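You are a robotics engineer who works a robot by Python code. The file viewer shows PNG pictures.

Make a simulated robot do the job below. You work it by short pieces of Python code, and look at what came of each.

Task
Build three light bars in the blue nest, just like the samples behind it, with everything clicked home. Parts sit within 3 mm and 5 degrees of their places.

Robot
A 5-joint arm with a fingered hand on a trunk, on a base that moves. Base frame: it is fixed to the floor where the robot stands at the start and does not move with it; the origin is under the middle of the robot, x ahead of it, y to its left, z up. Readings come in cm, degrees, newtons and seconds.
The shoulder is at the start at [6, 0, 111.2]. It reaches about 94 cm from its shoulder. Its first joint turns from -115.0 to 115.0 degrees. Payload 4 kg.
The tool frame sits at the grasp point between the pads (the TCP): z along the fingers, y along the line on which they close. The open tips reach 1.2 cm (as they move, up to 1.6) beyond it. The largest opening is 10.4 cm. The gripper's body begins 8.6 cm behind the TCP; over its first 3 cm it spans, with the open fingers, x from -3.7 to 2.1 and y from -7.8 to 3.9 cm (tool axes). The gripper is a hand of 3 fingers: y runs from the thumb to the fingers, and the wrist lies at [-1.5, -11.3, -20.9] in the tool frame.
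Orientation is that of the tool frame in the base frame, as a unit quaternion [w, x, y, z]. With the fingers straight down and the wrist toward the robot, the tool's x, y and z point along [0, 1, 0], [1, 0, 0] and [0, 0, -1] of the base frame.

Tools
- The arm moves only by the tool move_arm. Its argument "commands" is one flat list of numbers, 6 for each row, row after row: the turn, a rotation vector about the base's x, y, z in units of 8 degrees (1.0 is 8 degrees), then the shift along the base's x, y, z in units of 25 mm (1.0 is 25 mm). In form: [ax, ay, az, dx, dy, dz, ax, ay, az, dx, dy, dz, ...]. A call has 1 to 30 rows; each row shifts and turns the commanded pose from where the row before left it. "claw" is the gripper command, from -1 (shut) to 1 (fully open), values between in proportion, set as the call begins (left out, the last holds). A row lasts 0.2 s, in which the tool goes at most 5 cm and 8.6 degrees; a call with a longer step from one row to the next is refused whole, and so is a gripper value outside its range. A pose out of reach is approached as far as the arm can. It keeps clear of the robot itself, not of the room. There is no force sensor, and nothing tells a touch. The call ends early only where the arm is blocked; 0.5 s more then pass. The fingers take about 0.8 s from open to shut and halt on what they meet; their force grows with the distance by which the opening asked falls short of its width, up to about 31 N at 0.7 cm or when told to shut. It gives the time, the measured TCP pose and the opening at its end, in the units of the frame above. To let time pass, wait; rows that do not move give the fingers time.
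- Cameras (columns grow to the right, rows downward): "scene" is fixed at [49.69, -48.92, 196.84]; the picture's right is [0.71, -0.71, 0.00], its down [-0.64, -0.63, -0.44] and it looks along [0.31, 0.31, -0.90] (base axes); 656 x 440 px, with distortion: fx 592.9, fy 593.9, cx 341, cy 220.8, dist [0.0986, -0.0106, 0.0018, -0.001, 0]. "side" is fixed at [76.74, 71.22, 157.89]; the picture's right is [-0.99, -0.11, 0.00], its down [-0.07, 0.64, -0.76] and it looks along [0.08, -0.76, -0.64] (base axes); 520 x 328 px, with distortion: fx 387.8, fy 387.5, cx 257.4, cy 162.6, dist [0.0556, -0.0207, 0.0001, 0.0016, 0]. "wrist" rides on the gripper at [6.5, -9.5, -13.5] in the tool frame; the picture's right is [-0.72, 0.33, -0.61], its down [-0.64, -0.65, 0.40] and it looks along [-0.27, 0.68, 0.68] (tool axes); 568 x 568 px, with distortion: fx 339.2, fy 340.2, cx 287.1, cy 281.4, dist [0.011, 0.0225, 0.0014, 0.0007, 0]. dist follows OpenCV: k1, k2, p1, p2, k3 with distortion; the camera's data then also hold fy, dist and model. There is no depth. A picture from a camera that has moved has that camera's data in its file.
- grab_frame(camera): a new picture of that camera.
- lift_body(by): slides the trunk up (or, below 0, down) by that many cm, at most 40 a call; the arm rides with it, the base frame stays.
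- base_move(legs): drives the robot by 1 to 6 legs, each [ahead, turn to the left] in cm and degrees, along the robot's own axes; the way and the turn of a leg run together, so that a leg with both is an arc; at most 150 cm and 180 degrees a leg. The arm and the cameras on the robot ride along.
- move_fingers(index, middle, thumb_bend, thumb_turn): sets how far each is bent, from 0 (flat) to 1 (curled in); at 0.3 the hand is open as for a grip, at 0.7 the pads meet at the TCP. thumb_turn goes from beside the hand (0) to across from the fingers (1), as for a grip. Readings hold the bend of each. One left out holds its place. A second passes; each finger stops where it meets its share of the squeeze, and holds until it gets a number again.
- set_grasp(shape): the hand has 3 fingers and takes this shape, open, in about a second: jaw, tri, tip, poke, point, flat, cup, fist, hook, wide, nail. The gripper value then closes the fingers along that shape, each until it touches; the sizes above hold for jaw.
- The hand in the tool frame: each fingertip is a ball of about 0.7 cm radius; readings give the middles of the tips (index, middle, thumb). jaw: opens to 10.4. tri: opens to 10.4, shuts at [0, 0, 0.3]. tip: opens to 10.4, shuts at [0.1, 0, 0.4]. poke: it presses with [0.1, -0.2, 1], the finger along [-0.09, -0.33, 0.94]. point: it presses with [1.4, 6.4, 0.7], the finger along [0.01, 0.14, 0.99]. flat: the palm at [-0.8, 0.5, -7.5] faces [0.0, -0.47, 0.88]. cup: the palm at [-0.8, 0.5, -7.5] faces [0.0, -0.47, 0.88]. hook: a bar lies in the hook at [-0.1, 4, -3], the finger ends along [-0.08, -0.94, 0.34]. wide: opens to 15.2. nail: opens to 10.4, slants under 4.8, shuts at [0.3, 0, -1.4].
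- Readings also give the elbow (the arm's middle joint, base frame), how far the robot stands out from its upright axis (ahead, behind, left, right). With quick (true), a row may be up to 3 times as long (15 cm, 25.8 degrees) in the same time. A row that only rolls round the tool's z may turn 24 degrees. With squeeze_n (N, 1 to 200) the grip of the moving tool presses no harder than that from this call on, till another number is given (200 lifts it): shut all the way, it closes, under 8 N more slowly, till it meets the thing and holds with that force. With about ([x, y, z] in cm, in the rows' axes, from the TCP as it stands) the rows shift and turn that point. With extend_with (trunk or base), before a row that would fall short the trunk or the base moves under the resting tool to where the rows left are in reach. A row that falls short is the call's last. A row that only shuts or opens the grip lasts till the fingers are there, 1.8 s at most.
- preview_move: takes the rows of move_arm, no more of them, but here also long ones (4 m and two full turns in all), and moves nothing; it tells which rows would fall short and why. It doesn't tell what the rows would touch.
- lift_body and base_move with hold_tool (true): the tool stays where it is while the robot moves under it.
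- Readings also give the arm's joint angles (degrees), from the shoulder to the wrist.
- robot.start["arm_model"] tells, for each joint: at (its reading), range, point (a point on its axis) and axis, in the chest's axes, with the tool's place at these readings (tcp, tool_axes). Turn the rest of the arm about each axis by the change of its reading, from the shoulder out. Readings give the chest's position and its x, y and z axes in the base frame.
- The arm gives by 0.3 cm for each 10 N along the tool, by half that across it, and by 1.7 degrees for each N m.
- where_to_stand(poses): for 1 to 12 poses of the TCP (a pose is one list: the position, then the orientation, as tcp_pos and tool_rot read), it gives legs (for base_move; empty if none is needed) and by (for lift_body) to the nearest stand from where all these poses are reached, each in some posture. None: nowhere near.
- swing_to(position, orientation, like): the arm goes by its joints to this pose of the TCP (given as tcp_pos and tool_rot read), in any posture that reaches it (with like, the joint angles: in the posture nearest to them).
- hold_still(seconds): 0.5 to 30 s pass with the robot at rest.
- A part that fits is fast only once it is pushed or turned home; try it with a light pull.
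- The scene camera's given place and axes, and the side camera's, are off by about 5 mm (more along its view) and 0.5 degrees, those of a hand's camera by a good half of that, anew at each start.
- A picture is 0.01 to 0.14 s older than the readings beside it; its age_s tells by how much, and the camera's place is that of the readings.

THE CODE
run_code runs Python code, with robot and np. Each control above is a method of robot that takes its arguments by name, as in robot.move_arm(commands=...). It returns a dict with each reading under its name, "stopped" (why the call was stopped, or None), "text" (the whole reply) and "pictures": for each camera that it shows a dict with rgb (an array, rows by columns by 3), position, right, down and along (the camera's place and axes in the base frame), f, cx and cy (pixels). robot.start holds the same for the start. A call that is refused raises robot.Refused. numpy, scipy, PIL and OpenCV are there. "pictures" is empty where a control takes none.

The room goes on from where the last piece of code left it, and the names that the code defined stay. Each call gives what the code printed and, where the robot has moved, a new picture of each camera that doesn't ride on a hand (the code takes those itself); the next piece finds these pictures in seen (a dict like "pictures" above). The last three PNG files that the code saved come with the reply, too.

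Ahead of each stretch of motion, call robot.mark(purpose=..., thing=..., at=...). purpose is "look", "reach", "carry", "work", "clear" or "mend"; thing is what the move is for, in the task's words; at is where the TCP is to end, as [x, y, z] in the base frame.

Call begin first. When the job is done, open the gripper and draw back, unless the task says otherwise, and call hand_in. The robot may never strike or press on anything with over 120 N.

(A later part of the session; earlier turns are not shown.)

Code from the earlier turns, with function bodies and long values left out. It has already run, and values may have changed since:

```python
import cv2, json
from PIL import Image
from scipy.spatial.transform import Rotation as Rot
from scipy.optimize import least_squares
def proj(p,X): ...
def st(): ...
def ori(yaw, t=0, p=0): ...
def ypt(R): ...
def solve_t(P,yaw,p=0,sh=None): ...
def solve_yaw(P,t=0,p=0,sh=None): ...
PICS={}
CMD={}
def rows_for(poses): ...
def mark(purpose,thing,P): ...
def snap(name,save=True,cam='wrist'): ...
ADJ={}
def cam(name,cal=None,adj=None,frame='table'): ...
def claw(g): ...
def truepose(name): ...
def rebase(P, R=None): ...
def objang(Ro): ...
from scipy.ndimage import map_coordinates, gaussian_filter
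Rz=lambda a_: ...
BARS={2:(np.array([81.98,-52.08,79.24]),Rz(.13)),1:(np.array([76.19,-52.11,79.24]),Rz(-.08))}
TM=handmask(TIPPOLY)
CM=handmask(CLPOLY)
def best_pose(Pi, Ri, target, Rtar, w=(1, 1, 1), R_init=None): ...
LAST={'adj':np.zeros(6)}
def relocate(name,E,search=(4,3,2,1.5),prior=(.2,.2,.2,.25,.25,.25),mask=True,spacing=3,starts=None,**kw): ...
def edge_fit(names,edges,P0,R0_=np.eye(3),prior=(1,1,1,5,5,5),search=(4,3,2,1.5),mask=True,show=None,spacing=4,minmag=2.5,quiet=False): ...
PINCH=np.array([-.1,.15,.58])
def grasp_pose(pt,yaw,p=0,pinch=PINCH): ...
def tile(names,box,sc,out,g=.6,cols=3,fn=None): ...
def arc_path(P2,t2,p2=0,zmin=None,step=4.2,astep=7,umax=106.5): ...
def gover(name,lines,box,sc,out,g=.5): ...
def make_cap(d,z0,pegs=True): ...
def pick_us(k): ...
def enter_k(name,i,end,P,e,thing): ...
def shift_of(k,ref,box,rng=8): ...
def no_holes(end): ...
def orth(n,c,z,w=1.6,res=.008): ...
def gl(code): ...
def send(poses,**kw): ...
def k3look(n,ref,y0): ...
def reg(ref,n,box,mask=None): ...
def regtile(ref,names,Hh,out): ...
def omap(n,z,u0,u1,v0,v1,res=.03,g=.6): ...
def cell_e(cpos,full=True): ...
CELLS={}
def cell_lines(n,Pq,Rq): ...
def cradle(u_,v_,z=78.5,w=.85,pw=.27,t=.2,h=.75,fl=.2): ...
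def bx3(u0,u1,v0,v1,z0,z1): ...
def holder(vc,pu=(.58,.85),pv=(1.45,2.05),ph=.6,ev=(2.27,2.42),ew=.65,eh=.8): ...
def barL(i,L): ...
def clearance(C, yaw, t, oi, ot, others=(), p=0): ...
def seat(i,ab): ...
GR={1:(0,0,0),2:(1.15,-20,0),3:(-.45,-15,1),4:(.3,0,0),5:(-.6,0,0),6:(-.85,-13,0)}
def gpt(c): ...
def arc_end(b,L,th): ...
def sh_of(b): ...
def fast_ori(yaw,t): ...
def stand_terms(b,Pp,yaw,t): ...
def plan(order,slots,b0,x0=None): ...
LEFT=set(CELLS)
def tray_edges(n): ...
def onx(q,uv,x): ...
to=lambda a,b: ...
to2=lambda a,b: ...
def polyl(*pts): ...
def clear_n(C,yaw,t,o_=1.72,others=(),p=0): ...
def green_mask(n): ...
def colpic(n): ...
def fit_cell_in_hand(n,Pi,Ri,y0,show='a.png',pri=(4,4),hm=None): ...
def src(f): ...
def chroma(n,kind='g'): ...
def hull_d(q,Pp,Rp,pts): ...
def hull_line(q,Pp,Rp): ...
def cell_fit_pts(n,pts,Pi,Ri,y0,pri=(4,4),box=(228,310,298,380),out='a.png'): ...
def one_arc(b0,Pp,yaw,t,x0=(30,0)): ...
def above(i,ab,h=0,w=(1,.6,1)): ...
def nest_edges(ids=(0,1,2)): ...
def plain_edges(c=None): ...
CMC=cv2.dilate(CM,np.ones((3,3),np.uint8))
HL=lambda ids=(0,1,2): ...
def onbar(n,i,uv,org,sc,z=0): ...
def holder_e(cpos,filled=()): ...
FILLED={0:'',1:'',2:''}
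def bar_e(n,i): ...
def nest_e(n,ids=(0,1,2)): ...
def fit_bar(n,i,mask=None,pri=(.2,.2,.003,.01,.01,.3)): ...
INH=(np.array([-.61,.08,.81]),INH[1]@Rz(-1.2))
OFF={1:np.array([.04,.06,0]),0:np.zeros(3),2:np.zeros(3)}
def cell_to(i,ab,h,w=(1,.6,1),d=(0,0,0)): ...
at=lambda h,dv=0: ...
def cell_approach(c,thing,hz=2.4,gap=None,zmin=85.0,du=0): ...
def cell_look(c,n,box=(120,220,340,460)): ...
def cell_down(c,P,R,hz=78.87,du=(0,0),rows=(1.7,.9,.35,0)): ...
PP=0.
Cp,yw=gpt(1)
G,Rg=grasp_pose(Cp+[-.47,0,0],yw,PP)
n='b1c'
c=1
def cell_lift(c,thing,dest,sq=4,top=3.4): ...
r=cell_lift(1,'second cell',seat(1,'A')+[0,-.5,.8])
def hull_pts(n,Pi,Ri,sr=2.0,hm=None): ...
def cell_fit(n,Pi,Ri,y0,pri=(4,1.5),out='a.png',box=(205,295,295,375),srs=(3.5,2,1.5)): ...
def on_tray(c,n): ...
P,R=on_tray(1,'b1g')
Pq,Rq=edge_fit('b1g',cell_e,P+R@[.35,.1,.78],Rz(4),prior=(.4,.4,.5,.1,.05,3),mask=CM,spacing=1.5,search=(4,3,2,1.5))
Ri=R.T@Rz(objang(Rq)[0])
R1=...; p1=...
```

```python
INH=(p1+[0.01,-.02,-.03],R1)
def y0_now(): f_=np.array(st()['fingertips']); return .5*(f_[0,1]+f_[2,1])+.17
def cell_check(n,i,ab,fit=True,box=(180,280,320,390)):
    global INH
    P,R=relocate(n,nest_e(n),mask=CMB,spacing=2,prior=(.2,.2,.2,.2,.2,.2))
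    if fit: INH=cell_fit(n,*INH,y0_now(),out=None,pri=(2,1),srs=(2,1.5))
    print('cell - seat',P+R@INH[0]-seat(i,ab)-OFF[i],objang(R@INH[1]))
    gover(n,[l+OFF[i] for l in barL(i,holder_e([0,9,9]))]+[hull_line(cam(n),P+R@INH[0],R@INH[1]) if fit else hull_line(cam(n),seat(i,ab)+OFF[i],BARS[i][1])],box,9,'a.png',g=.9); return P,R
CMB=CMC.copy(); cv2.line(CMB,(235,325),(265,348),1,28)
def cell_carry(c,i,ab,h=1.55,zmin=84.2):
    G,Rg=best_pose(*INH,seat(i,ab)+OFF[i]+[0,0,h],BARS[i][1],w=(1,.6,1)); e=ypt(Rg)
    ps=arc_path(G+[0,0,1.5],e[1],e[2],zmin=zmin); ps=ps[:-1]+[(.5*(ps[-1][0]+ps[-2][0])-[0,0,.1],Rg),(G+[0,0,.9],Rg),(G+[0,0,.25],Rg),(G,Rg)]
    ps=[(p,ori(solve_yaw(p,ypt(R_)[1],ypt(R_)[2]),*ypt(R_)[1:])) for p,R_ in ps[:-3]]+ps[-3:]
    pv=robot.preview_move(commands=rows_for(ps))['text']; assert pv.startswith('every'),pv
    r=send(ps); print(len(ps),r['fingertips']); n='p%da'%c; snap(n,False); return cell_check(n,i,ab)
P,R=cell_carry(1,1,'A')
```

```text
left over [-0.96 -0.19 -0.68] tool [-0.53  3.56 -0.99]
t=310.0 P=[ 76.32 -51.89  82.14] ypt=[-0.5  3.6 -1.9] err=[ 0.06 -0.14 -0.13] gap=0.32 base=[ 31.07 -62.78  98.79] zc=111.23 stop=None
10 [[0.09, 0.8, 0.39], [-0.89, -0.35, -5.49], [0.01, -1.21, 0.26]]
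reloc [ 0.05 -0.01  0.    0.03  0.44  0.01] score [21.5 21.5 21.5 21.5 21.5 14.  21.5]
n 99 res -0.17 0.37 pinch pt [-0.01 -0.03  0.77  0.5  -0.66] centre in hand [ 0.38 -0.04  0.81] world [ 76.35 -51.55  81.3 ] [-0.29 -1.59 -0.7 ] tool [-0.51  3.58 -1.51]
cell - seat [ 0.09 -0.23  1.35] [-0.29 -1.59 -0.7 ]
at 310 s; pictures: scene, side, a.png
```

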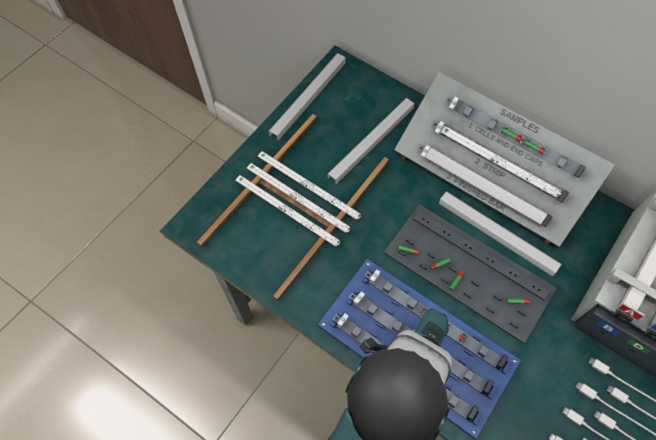

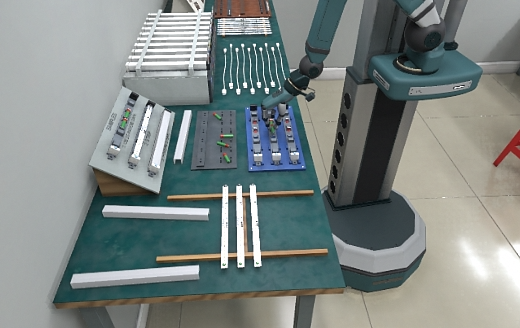

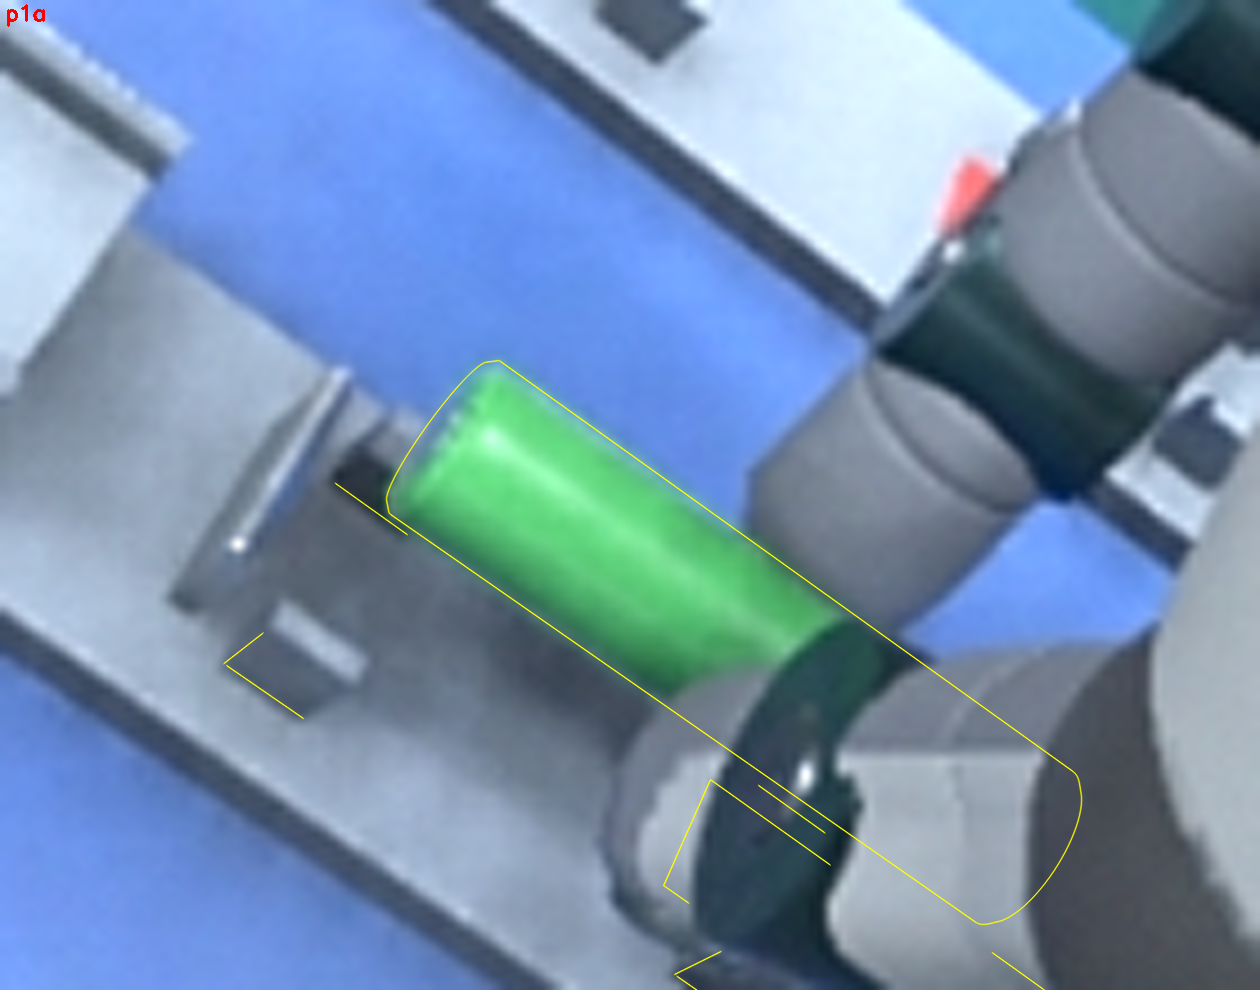

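```python
def cell_mouth(c,i,ab,P,R,h=1.08,tag='b'):
    rebase(P,R); G,Rg=cell_to(i,ab,h); d=G-P; G[:2]+=np.clip(d[:2]*.3,-.05,.05)
    r=send([(G+[0,0,min(.2,max(0,-d[2]))],Rg),(G,Rg)]); n='p%d%s'%(c,tag); snap(n,False); return cell_check(n,i,ab)
def cell_in(c,i,ab,P,R):
    rebase(P,R); G,Rg=cell_to(i,ab,0); h=P[2]-G[2]; mark('work',CN[c],G)
    r=send([(G+[0,0,z_],Rg) for z_ in (h-.25,h-.6,.12,-.08,-.22)]); print(r['fingertips']); n='p%dc'%c; snap(n,False)
    P,R=cell_check(n,i,ab,fit=False); print('lag',P-CMD['P']); return P,R
CN={5:'first cell',1:'second cell'}
P,R=cell_mouth(1,1,'A',P,R); e=P+R@INH[0]-seat(1,'A')-OFF[1]
if abs(e[0])<.13 and abs(e[1])<.12: P,R=cell_in(1,1,'A',P,R)
```

```text
left over [-1.15 -0.23 -0.82] tool [-1.17  4.02 -1.04]
t=310.9 P=[ 76.24 -51.63  81.97] ypt=[-0.8  4.2 -1.5] err=[-0.    0.08  0.17] gap=0.32 base=[ 31.08 -62.77  98.79] zc=111.23 stop=None
reloc [ 0.   -0.13  0.01  0.02  0.34 -0.  ] score [21.6 21.6 21.6 19.3 21.6 21.6 21.6 21.6]
n 98 res -0.14 0.52 pinch pt [ 0.01 -0.03  0.77 -0.01 -0.35] centre in hand [ 0.4  -0.04  0.81] world [ 76.23 -51.27  81.18] [-0.7  -1.44 -0.42] tool [-0.93  4.09 -1.22]
cell - seat [-0.03  0.05  1.24] [-0.7  -1.44 -0.42]
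left over [-1.41 -0.27 -1.01] tool [-1.33  4.12 -1.09]
t=312.1 P=[ 76.06 -51.69  80.75] ypt=[-1.5  4.5 -1.4] err=[-0.21  0.1   0.25] gap=0.36 base=[ 31.05 -62.76  98.79] zc=111.24 stop=None
[[0.09, 0.8, 0.39], [-0.89, -0.35, -5.49], [0.01, -1.21, 0.26]]
reloc [ 0.08 -0.09 -0.03  0.01  0.34  0.02] score [21.6 21.5 21.6 21.6]
cell - seat [-0.01  0.01 -0.06] [-1.28 -1.1  -0.3 ]
lag [-0.02  0.    0.16]
at 312 s; pictures: scene, side, a.png
```

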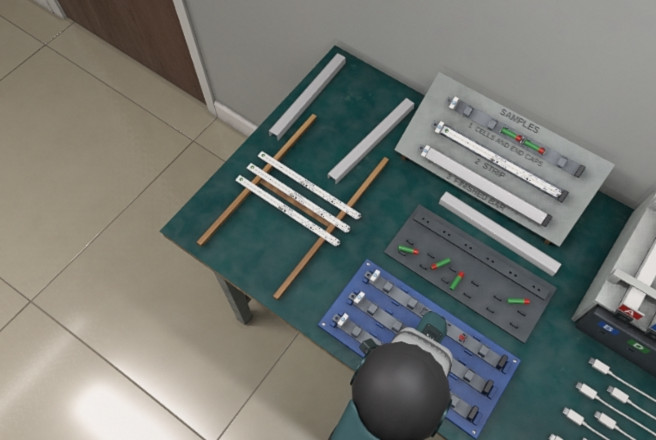

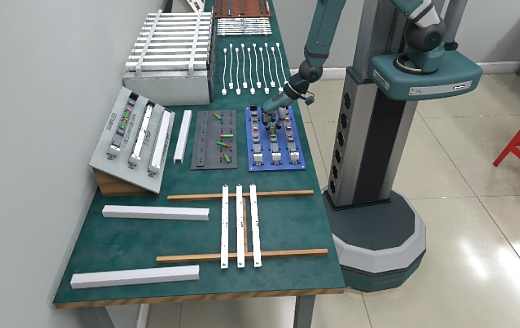

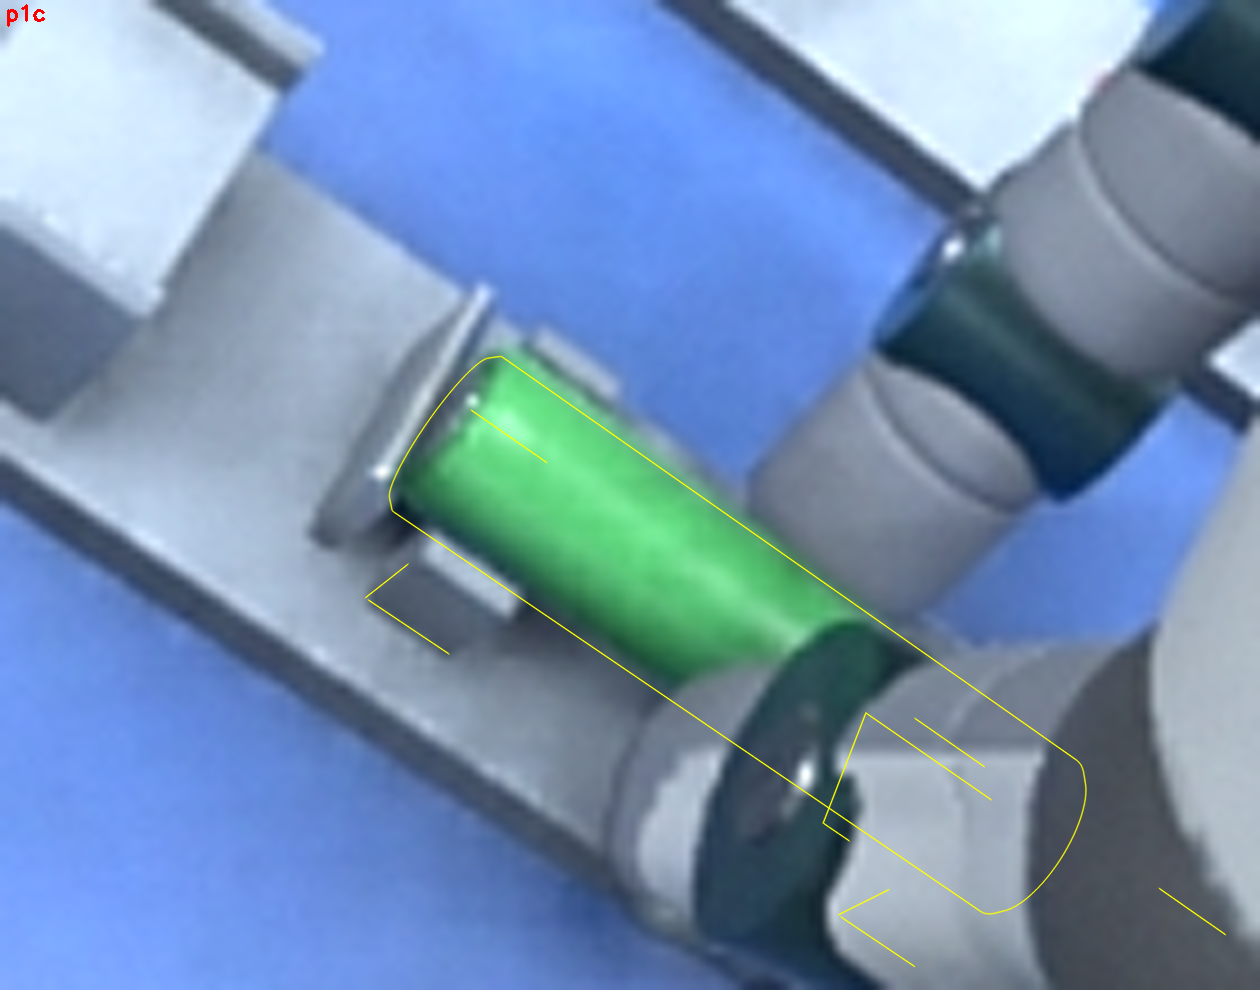

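```python
def cell_home(c,i,ab,P,R,nxt_gap=1.6,up=4.0,h_end=.12):
    rebase(P+(CMD['P']-P)*[0,0,1],CMD['R']); Rg=CMD['R']; S_=seat(i,ab)+OFF[i]; at=lambda h:S_+[0,0,h]-Rg@PINCH
    mark('work',CN[c],at(.7))
    r=send([(P+[0,0,z_],Rg) for z_ in (.1,.45,1.0)]); f_=np.array(r['fingertips']); print('apart',f_[0,1]-f_[2,1]); snap('p%dd'%c,False)
    if f_[0,1]-f_[2,1]>1.6:
        print('the cell came up'); return cell_check('p%dd'%c,i,ab)
    Rn=ori(solve_yaw(at(.5),*ypt(Rg)[1:]) if abs(ypt(Rg)[0])<90 else ypt(Rg)[0],*ypt(Rg)[1:])
    r=send([(at(1.25),Rn),(at(.8),Rn),(at(.35),Rn),(at(h_end),Rn)],squeeze_n=25); n='p%de'%c; snap(n,False); print(r['fingertips'])
    FILLED[i]+=ab; P,R=relocate(n,nest_e(n),mask=CMB,spacing=2,prior=(.2,.2,.2,.2,.2,.2)); print('pinch - seat',P+R@PINCH-S_,'lag',P-CMD['P'])
    G=CMD['P'].copy(); mark('clear',CN[c],G+[0,0,up])
    r=send([(G+[0,0,z_],Rn) for z_ in (.9,2.3,up)],**({} if nxt_gap is None else dict(claw=claw(nxt_gap)))); n2='p%df'%c; snap(n2,False); print(r['fingertips'])
    P,R=relocate(n2,nest_e(n2),mask=CMB|TM,spacing=2,prior=(.2,.2,.2,.2,.2,.2))
    tile([n,n2],(170,280,320,420),4,'a.png',g=.9,cols=2,fn=lambda k:[hull_line(cam(k),S_,BARS[i][1])]); return P,R
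P,R=cell_home(1,1,'A',P,R)
```

```text
t=313.1 P=[ 76.1  -51.57  81.54] ypt=[-1.6  4.3 -1.3] err=[-0.16  0.21 -0.12] gap=0.36 base=[ 31.09 -62.77  98.78] zc=111.23 stop=None
apart 2.01
the cell came up
reloc [ 0.1  -0.15 -0.05  0.06  0.15  0.17] score [17.2 17.2 17.2 17.2 17.2 13.9 17.2 17.2]
n 98 res -0.04 0.34 pinch pt [ 0.13 -0.03  0.75 -2.55  0.17] centre in hand [ 0.55 -0.02  0.79] world [ 76.23 -51.19  80.76] [-3.71 -0.97 -0.41] tool [-1.4   4.37 -1.17]
cell - seat [-0.03  0.13  0.81] [-3.71 -0.97 -0.41]
at 313 s; pictures: scene, side, a.png
```

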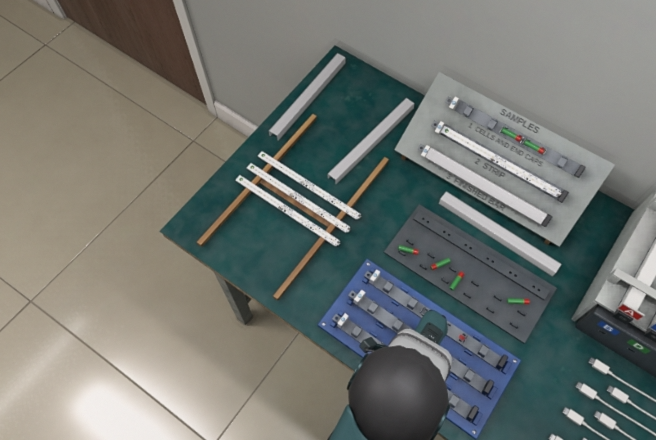

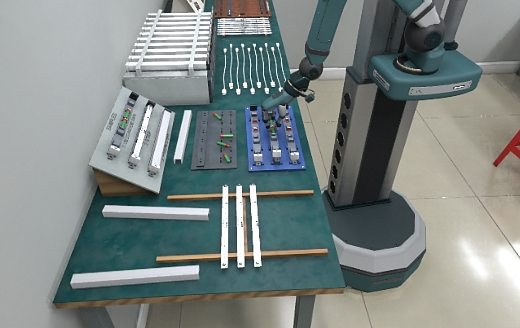

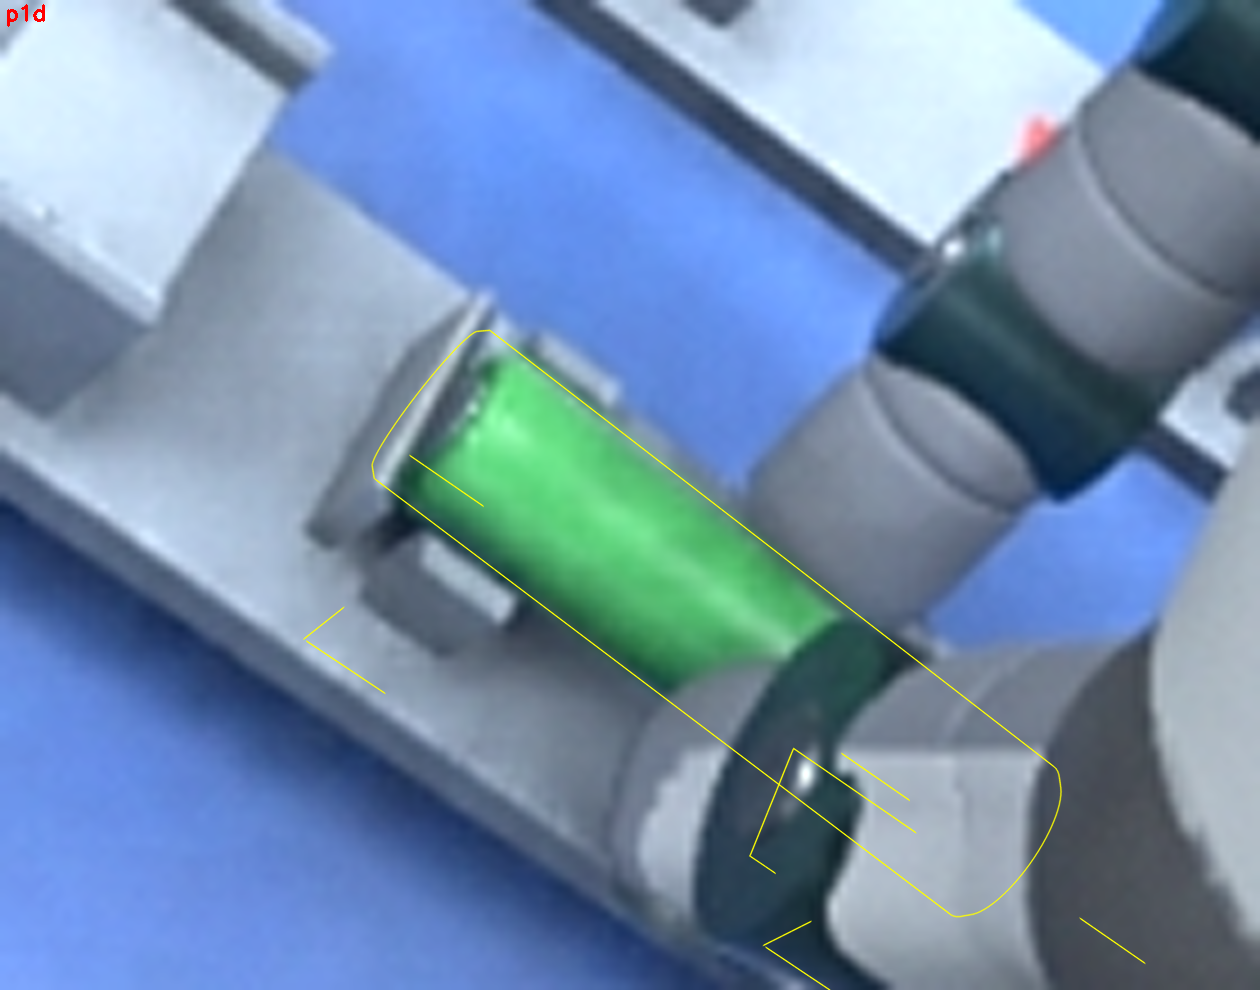

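```python
n='p1d'
P,R=relocate(n,nest_e(n,(0,2)),mask=CMB,spacing=2,prior=(.2,.2,.2,.2,.2,.2))
Pb,Rb=edge_fit(n,bar_e(n,1),BARS[1][0]+[0,.1,.8],BARS[1][1],prior=(.3,.3,.5,3,3,3),mask=CMB,spacing=1.5,search=(5,3,2,1.5)); print(Pb-BARS[1][0])
gover(n,nest_e(n,(0,2))+[Pb+np.array(l)@Rb.T for l in bar_e(n,1)],(0,100,568,568),2,'a.png',g=.9)
print(truepose('p1c')[0],P,CMD['P'])
```

```text
reloc [ 0.1  -0.15 -0.05  0.03  0.15  0.16] score [21.3 21.3 21.3]
fit [ 76.14 -52.1   80.21] angles [ 0.21  2.2  -0.3 ] n 446 med 0.11 sd [0.01 0.   0.01 0.07 0.19 0.04]
[-0.08 -0.02  0.79]
[ 76.25 -51.78  80.66] [ 76.22 -51.79  81.5 ] [ 76.25 -51.78  81.66]
at 313 s; pictures: a.png
```

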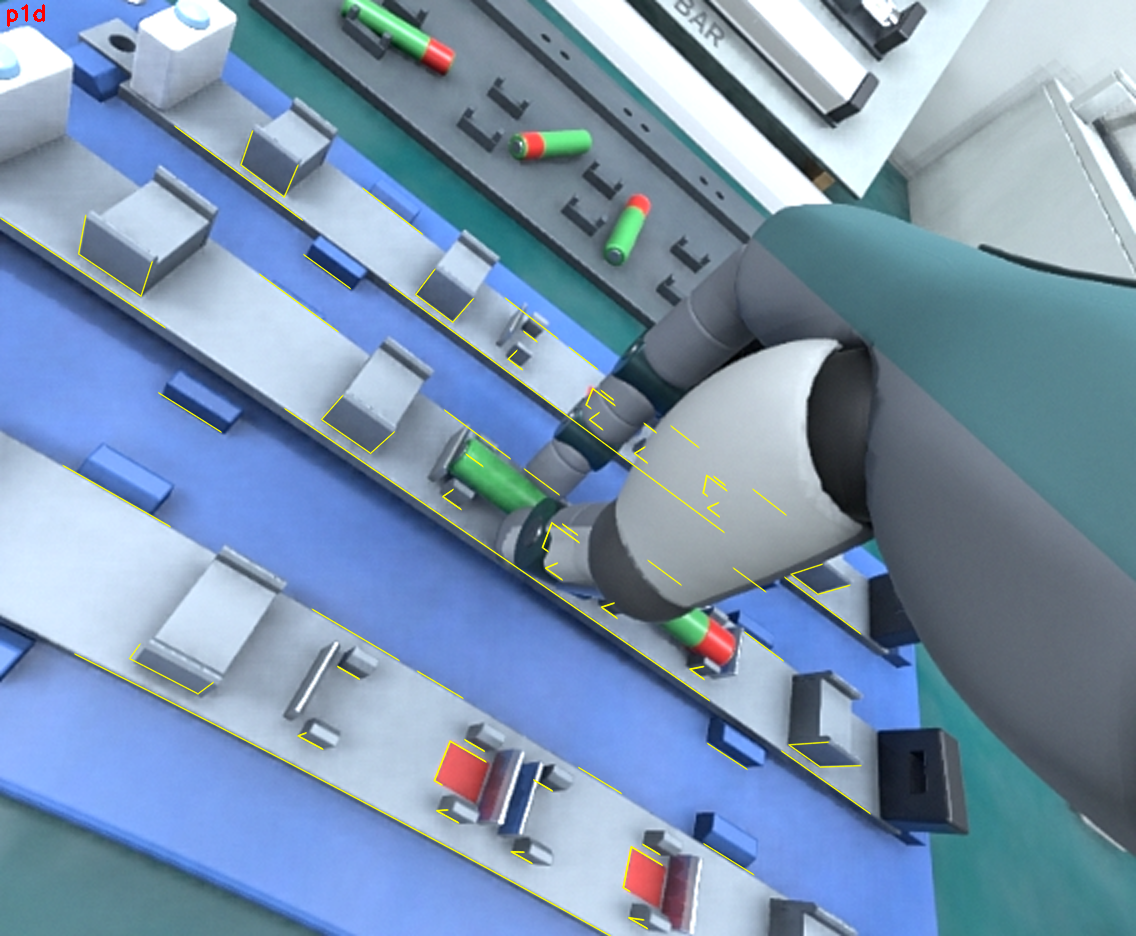

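```python
INH=(np.array([.4,-.04,.81]),R1)
G=truepose('p1c')[0]+[0.03,0,-.05]; Rg=CMD['R']; rebase(P+[0,0,.12]); mark('mend','middle base',G)
r=send([(G+[0,0,z_],Rg) for z_ in (.6,.25,0,-.1)]); n='p1e'; snap(n,False); print(r['fingertips'])
FILLED[1]='AB'
P,R=relocate(n,nest_e(n,(0,2)),mask=CMB,spacing=2,prior=(.2,.2,.2,.2,.2,.2))
Pb,Rb=edge_fit(n,bar_e(n,1),BARS[1][0],BARS[1][1],prior=(.3,.3,.5,3,3,3),mask=CMB,spacing=1.5,search=(5,3,2,1.5)); print(Pb-BARS[1][0],P-CMD['P'])
gover(n,nest_e(n),(0,100,568,568),2,'a.png',g=.9)
```

```text
t=314.3 P=[ 76.36 -51.73  80.81] ypt=[-1.5  4.3 -1.3] err=[0.07 0.05 0.3 ] gap=0.38 base=[ 31.02 -62.77  98.79] zc=111.25 stop=None
[[0.09, 0.8, 0.39], [-0.89, -0.35, -5.49], [0.01, -1.21, 0.26]]
reloc [ 0.03 -0.08 -0.13  0.03  0.1   0.11] score [20.9 20.9 20.7 20.9 20.9]
fit [ 76.23 -52.08  79.5 ] angles [0.2  0.09 1.22] n 448 med 0.09 sd [0.01 0.   0.01 0.06 0.18 0.04]
[0.01 0.   0.08] [0.07 0.02 0.13]
at 314 s; pictures: scene, side, a.png
```

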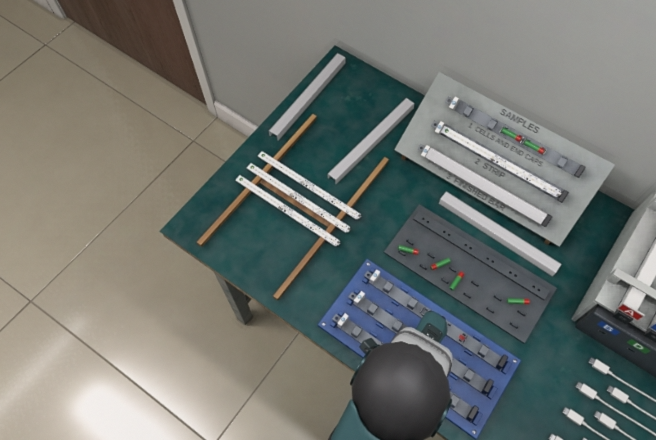

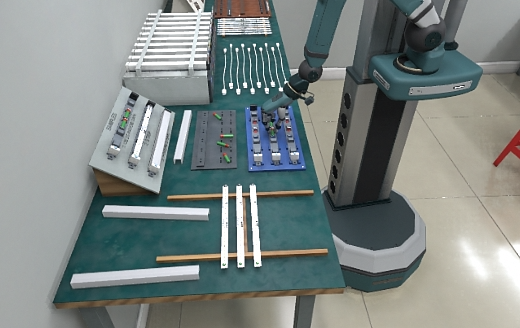

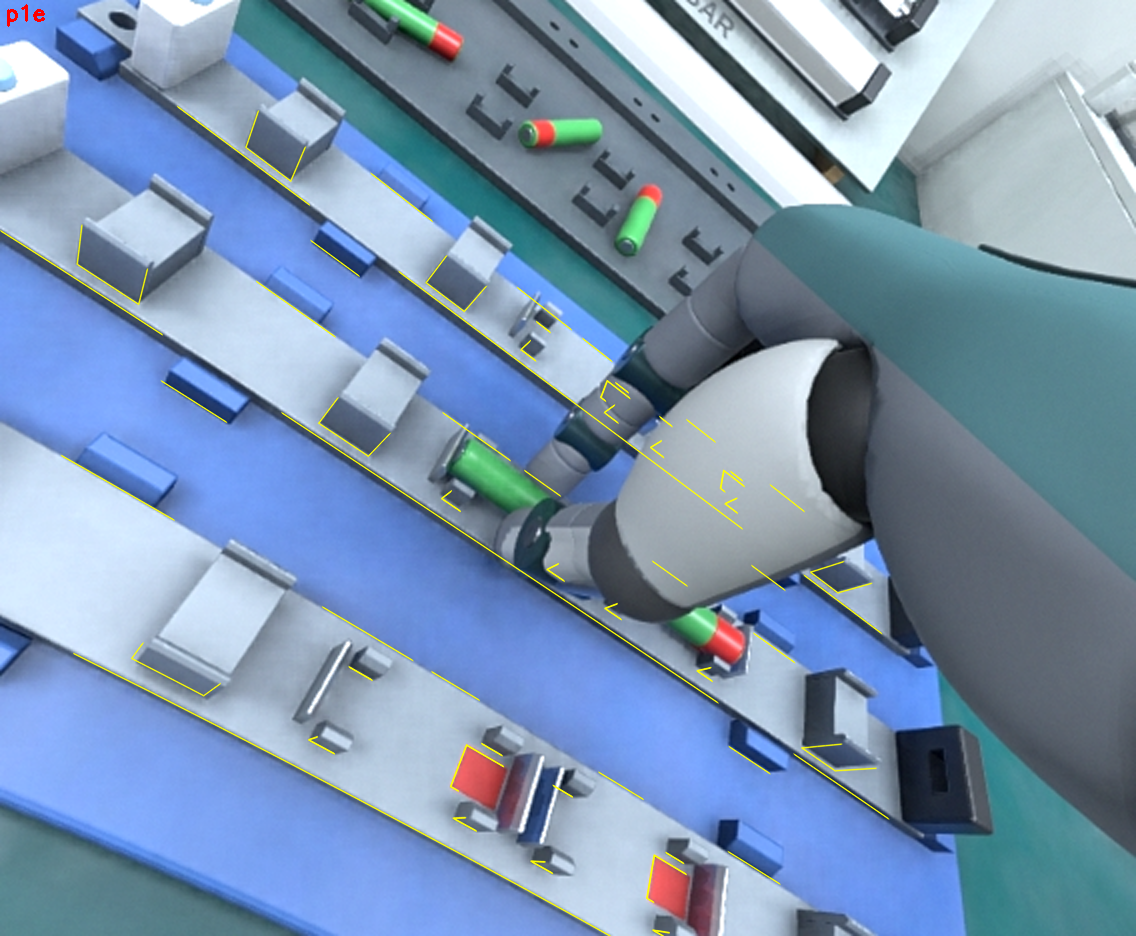

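```python
G=CMD['P'].copy(); Rg=CMD['R']; mark('clear','second cell',G+[0,0,4.2])
send([(G+[0,0,.05],Rg)],claw=claw(1.6))
r=send([(G+[0,0,z_],Rg) for z_ in (.8,2.4,4.2)]); n='p1f'; snap(n,False); print(r['fingertips'])
P,R=relocate(n,nest_e(n,(0,2)),mask=CMB|TM,spacing=2,prior=(.2,.2,.2,.2,.2,.2))
for m_ in (n,'p1a','p5g'):
    Pb,Rb=edge_fit(m_,bar_e(m_,1),BARS[1][0],BARS[1][1],prior=(.3,.3,.5,3,3,3),mask=CMB|TM,spacing=1.5,search=(3,2,1.5)); print(m_,Pb-BARS[1][0])
gover(n,nest_e(n),(0,100,568,568),2,'a.png',g=.9)
```

```text
t=315.7 P=[ 76.34 -51.66  80.57] ypt=[-1.5  4.4 -1.2] err=[0.05 0.12 0.01] gap=1.72 base=[ 31.08 -62.77  98.78] zc=111.23 stop=None
t=317.0 P=[ 76.23 -51.7   84.67] ypt=[-1.6  4.5 -1.3] err=[-0.06  0.07 -0.04] gap=1.71 base=[ 31.08 -62.77  98.79] zc=111.23 stop=None
[[0.08, 1.47, 0.41], [-0.86, -0.48, -4.71], [0.03, -1.72, 0.35]]
reloc [-0.02 -0.15 -0.12 -0.03  0.21  0.16] score [23.2 23.2 23.2]
fit [ 76.22 -52.08  79.54] angles [0.22 0.16 1.74] n 439 med 0.08 sd [0.01 0.01 0.02 0.11 0.23 0.05]
p1f [-0.    0.    0.12]
fit [ 76.14 -52.09  79.53] angles [0.12 0.17 1.5 ] n 406 med 0.09 sd [0.01 0.   0.01 0.07 0.2  0.04]
p1a [-0.08 -0.01  0.11]
fit [ 76.18 -52.09  79.47] angles [-0.02 -0.15  1.74] n 392 med 0.07 sd [0.02 0.01 0.04 0.23 0.35 0.1 ]
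p5g [-0.04 -0.01  0.05]
at 317 s; pictures: scene, side, a.png
```

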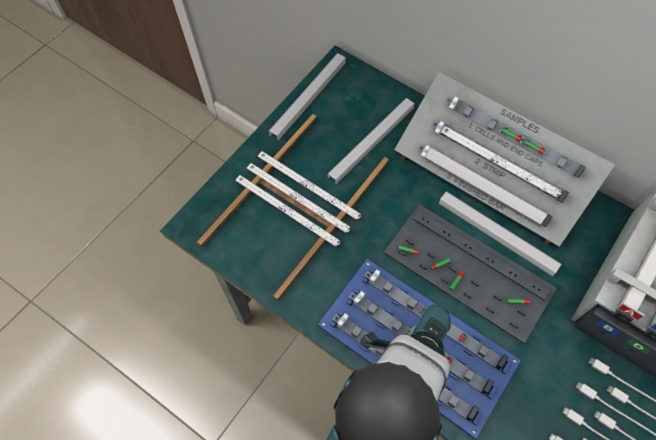

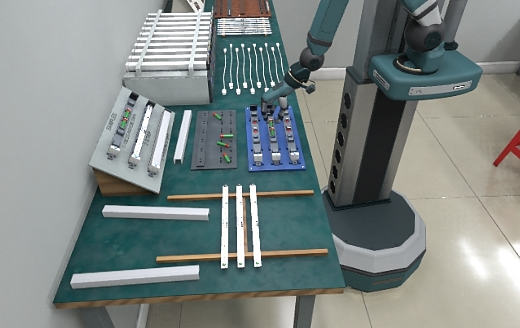

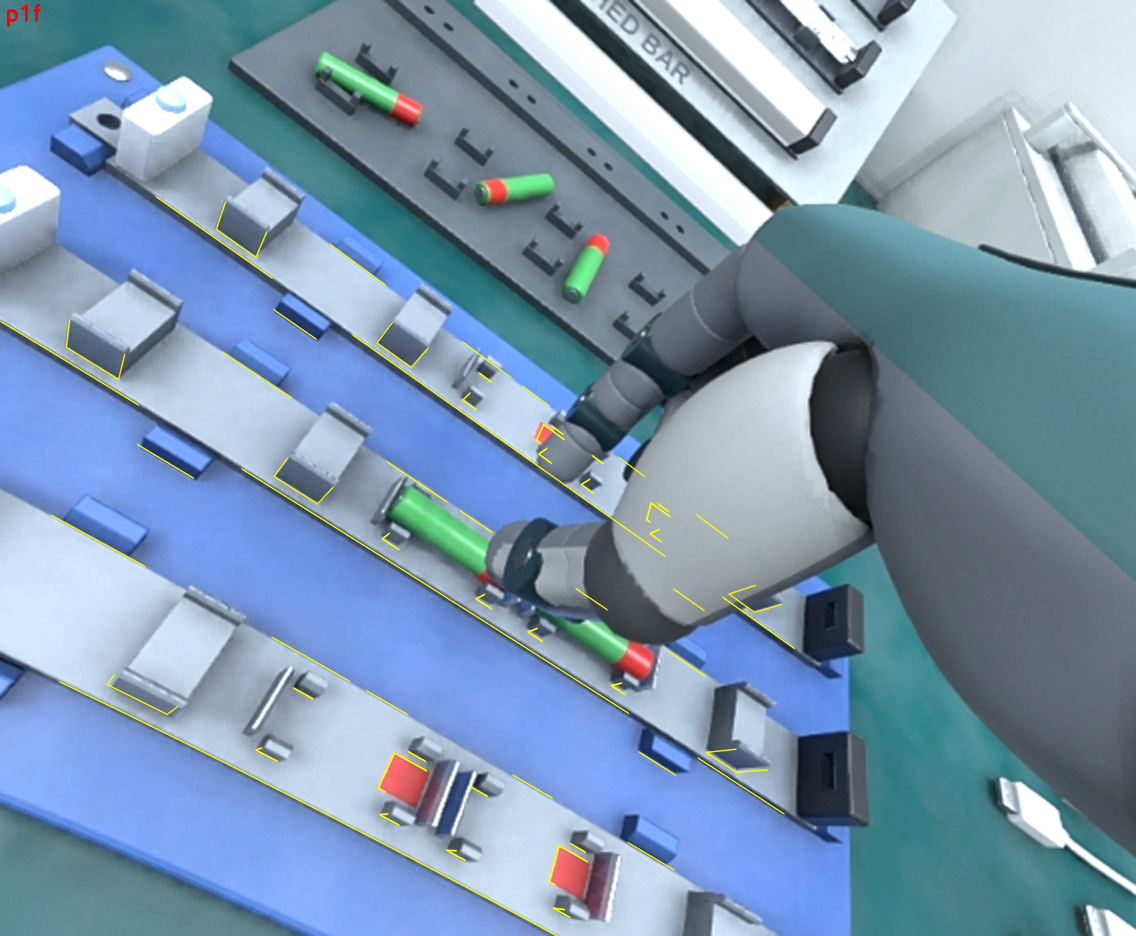

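```python
BARS[1]=(BARS[1][0]+[.06,0,0],Rz(.1)@BARS[1][1])
print(LEFT)
for s_,sk in ((1.0,-20),(1.1,-20),(1.15,-20),(1.15,-17),(1.15,-15),(1.25,-15),(1.3,-12)):
    GR[2]=(s_,sk,0); Cp,yw=gpt(2); t_=solve_t(Cp,yw,0); print('c2',s_,sk,round(t_,1),clearance(Cp-[0,0,.08],yw,t_,1.55,1.6,others=(3,)).round(2),clearance(Cp-[0,0,.08],yw,t_,1.1,1.1,others=(3,)).round(2))
for yw in (0,-5,-10,-15,-20): print(yw,[round(solve_t(seat(i,ab)+[0,-1.1,1.2],yw,0),1) for i,ab in ((0,'A'),(2,'A'),(0,'B'),(2,'B'))])
```

```text
{2, 3, 4, 6}
c2 1.0 -20 10.2 [ 0.03 -0.02] [0.04 0.09]
c2 1.1 -20 10.1 [0.13 0.07] [0.13 0.18]
c2 1.15 -20 10.1 [0.18 0.12] [0.18 0.23]
c2 1.15 -17 7.8 [0.09 0.2 ] [0.12 0.29]
c2 1.15 -15 6.4 [0.04 0.26] [0.08 0.32]
c2 1.25 -15 6.3 [0.13 0.35] [0.17 0.42]
c2 1.3 -12 4.1 [0.1  0.48] [0.14 0.53]
0 [2.8, 2.2, -2.4, -1.9]
-5 [6.3, 5.7, 1.0, 1.5]
-10 [9.9, 9.4, 4.4, 5.1]
-15 [13.7, 13.2, 7.9, 8.7]
-20 [17.7, 17.3, 11.6, 12.5]
at 317 s; pictures: none, as the robot has not moved
```

```python
GR[2]=(1.17,-18,0); CN[2]='third cell'
P,R=cell_approach(2,CN[2],zmin=84.5)
```

```text
t=319.0 P=[ 92.33 -39.99  82.17] ypt=[1.7 8.9 0. ] err=[ 0.06  0.27 -0.12] gap=1.71 base=[ 31.08 -62.77  98.79] zc=111.23 stop=None
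8 [[0.08, 1.47, 0.41], [-0.86, -0.48, -4.71], [0.03, -1.72, 0.35]] [85.7, 51.2, 0.0, 93.4, 0.0, -2.5, 14.4]
reloc [-0.01  0.07  0.19  0.01  0.38  0.08] score [18.6 18.7 18.8 15.  18.8 14.7 18.6 14.9]
fit [ 91.98 -39.21  79.03] angles [19.5 -0.   0. ] n 39 med 0.08 sd [0.01 0.01 0.02 0.1  0.05 0.43]
cell moved [-0.05 -0.05] -0.1820321893892931
at 319 s; pictures: scene, side, a.png
```

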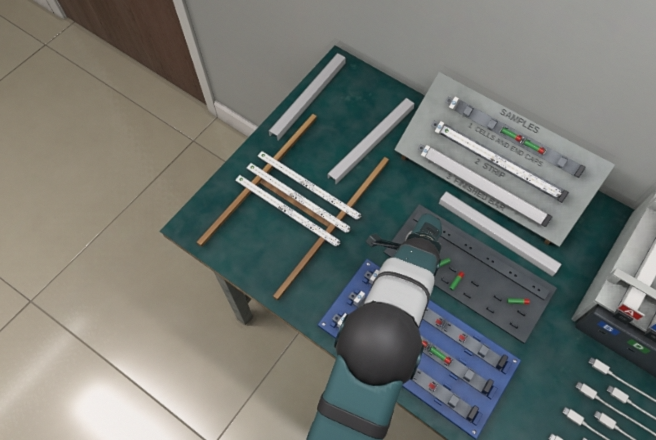

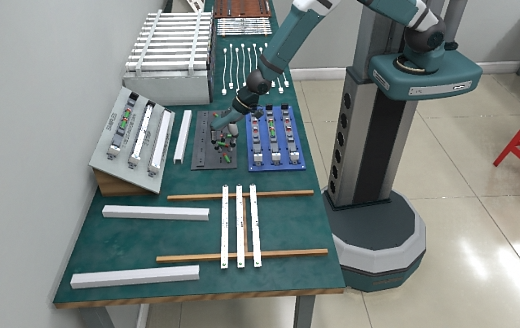

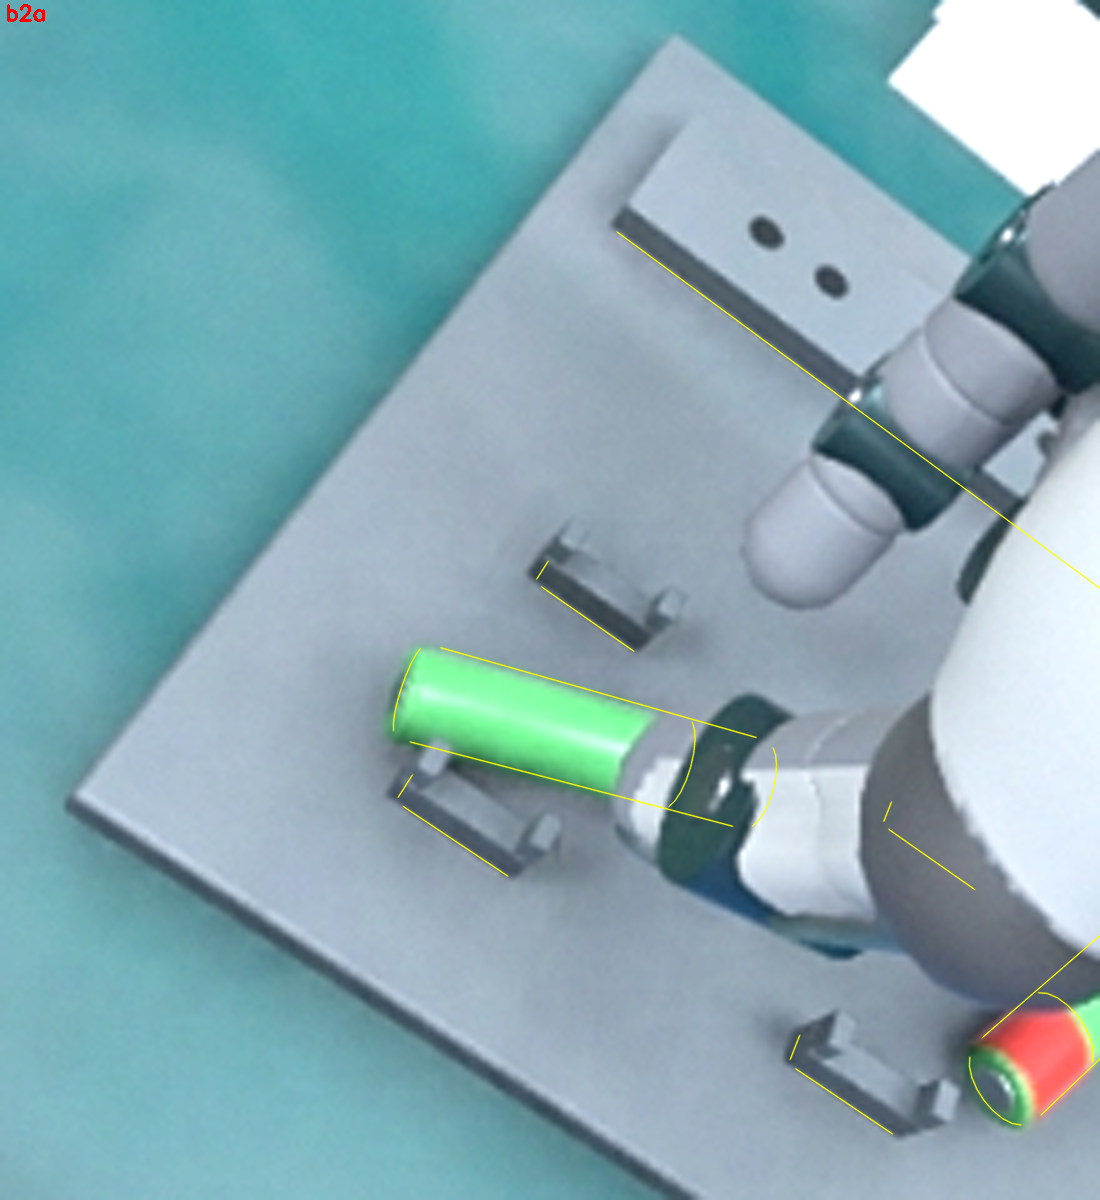

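```python
GR[2]=(1.25,-18,0)
P,R,Pq,Rq=cell_down(2,P,R,hz=78.95,rows=(1.9,1.1,.4,0))
```

```text
t=320.1 P=[ 92.3  -40.45  79.88] ypt=[ 1.7  8.4 -0.2] err=[ 0.   -0.12  0.34] gap=1.71 base=[ 31.02 -62.78  98.79] zc=111.25 stop=None
reloc [-0.   -0.04 -0.13 -0.04 -0.03  0.04] score [18.2 18.3]
fit [ 91.95 -39.16  79.03] angles [19.66  0.   -0.  ] n 86 med 0.13 sd [0.01 0.01 0.02 0.1  0.05 0.21]
pinch err [-0.01 -0.22  0.14] cell in tool [ 1.3  -0.3   0.85] [[0.08, 1.47, 0.41], [-0.86, -0.48, -4.71], [0.07, -1.65, 0.25]]
at 320 s; pictures: scene, side, a.png
```

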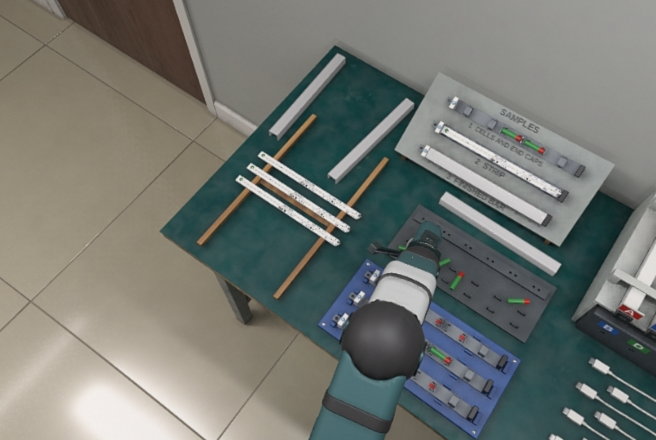

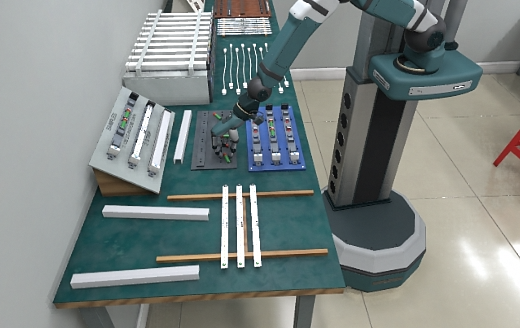

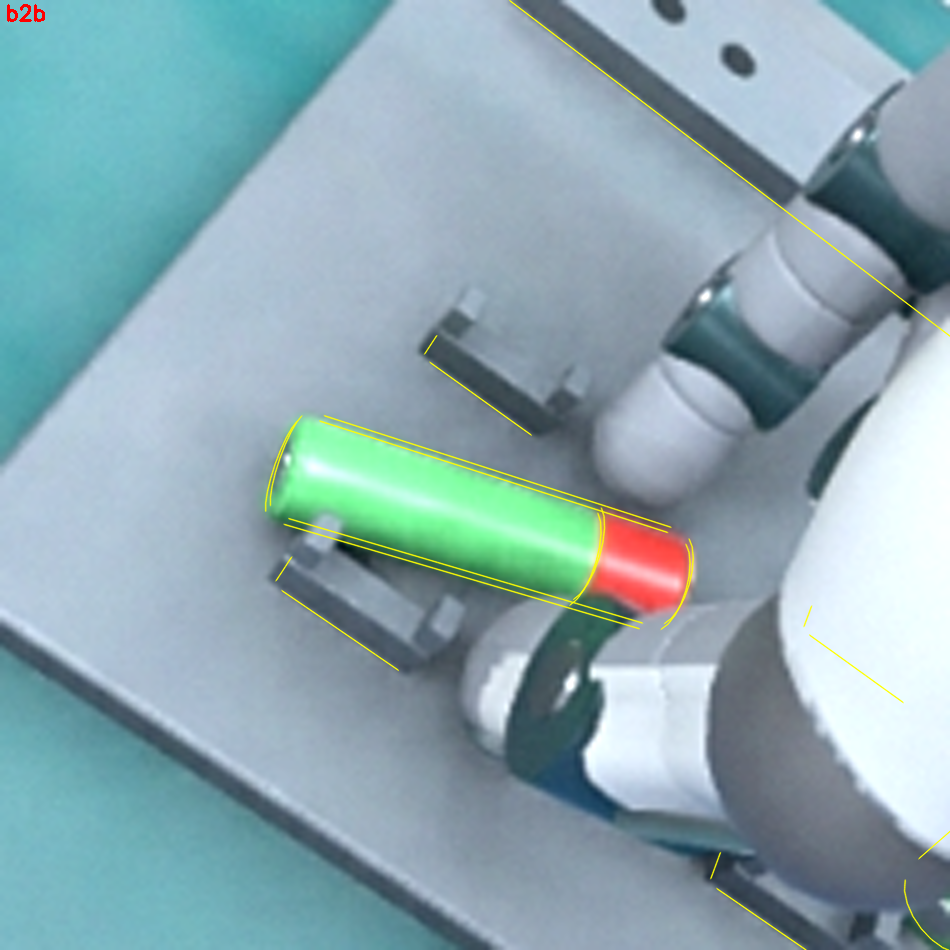

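```python
Pi,Ri=R.T@(Pq-P),R.T@Rq
r=cell_lift(2,CN[2],seat(2,'A')+[0,-1.3,1.6])
```

```text
t=320.8 P=[ 92.16 -40.62  79.85] ypt=[ 1.7  8.3 -0.2] err=[-0.13 -0.29  0.31] gap=0.23 base=[ 30.87 -62.83  98.79] zc=111.15 stop=None
[[0.1, 0.89, 0.56], [-0.86, -0.48, -4.71], [0.08, -1.46, 0.4]]
t=322.4 P=[ 92.16 -40.55  82.88] ypt=[ 1.7  8.4 -0.2] err=[-0.14 -0.21 -0.06] gap=0.0 base=[ 30.96 -62.8   98.79] zc=111.21 stop=None
[[ 0.26  0.25  0.32]
 [-0.75 -0.33 -5.49]
 [-0.02 -0.78  0.34]] apart 1.03
at 322 s; pictures: scene, side, a.png
```

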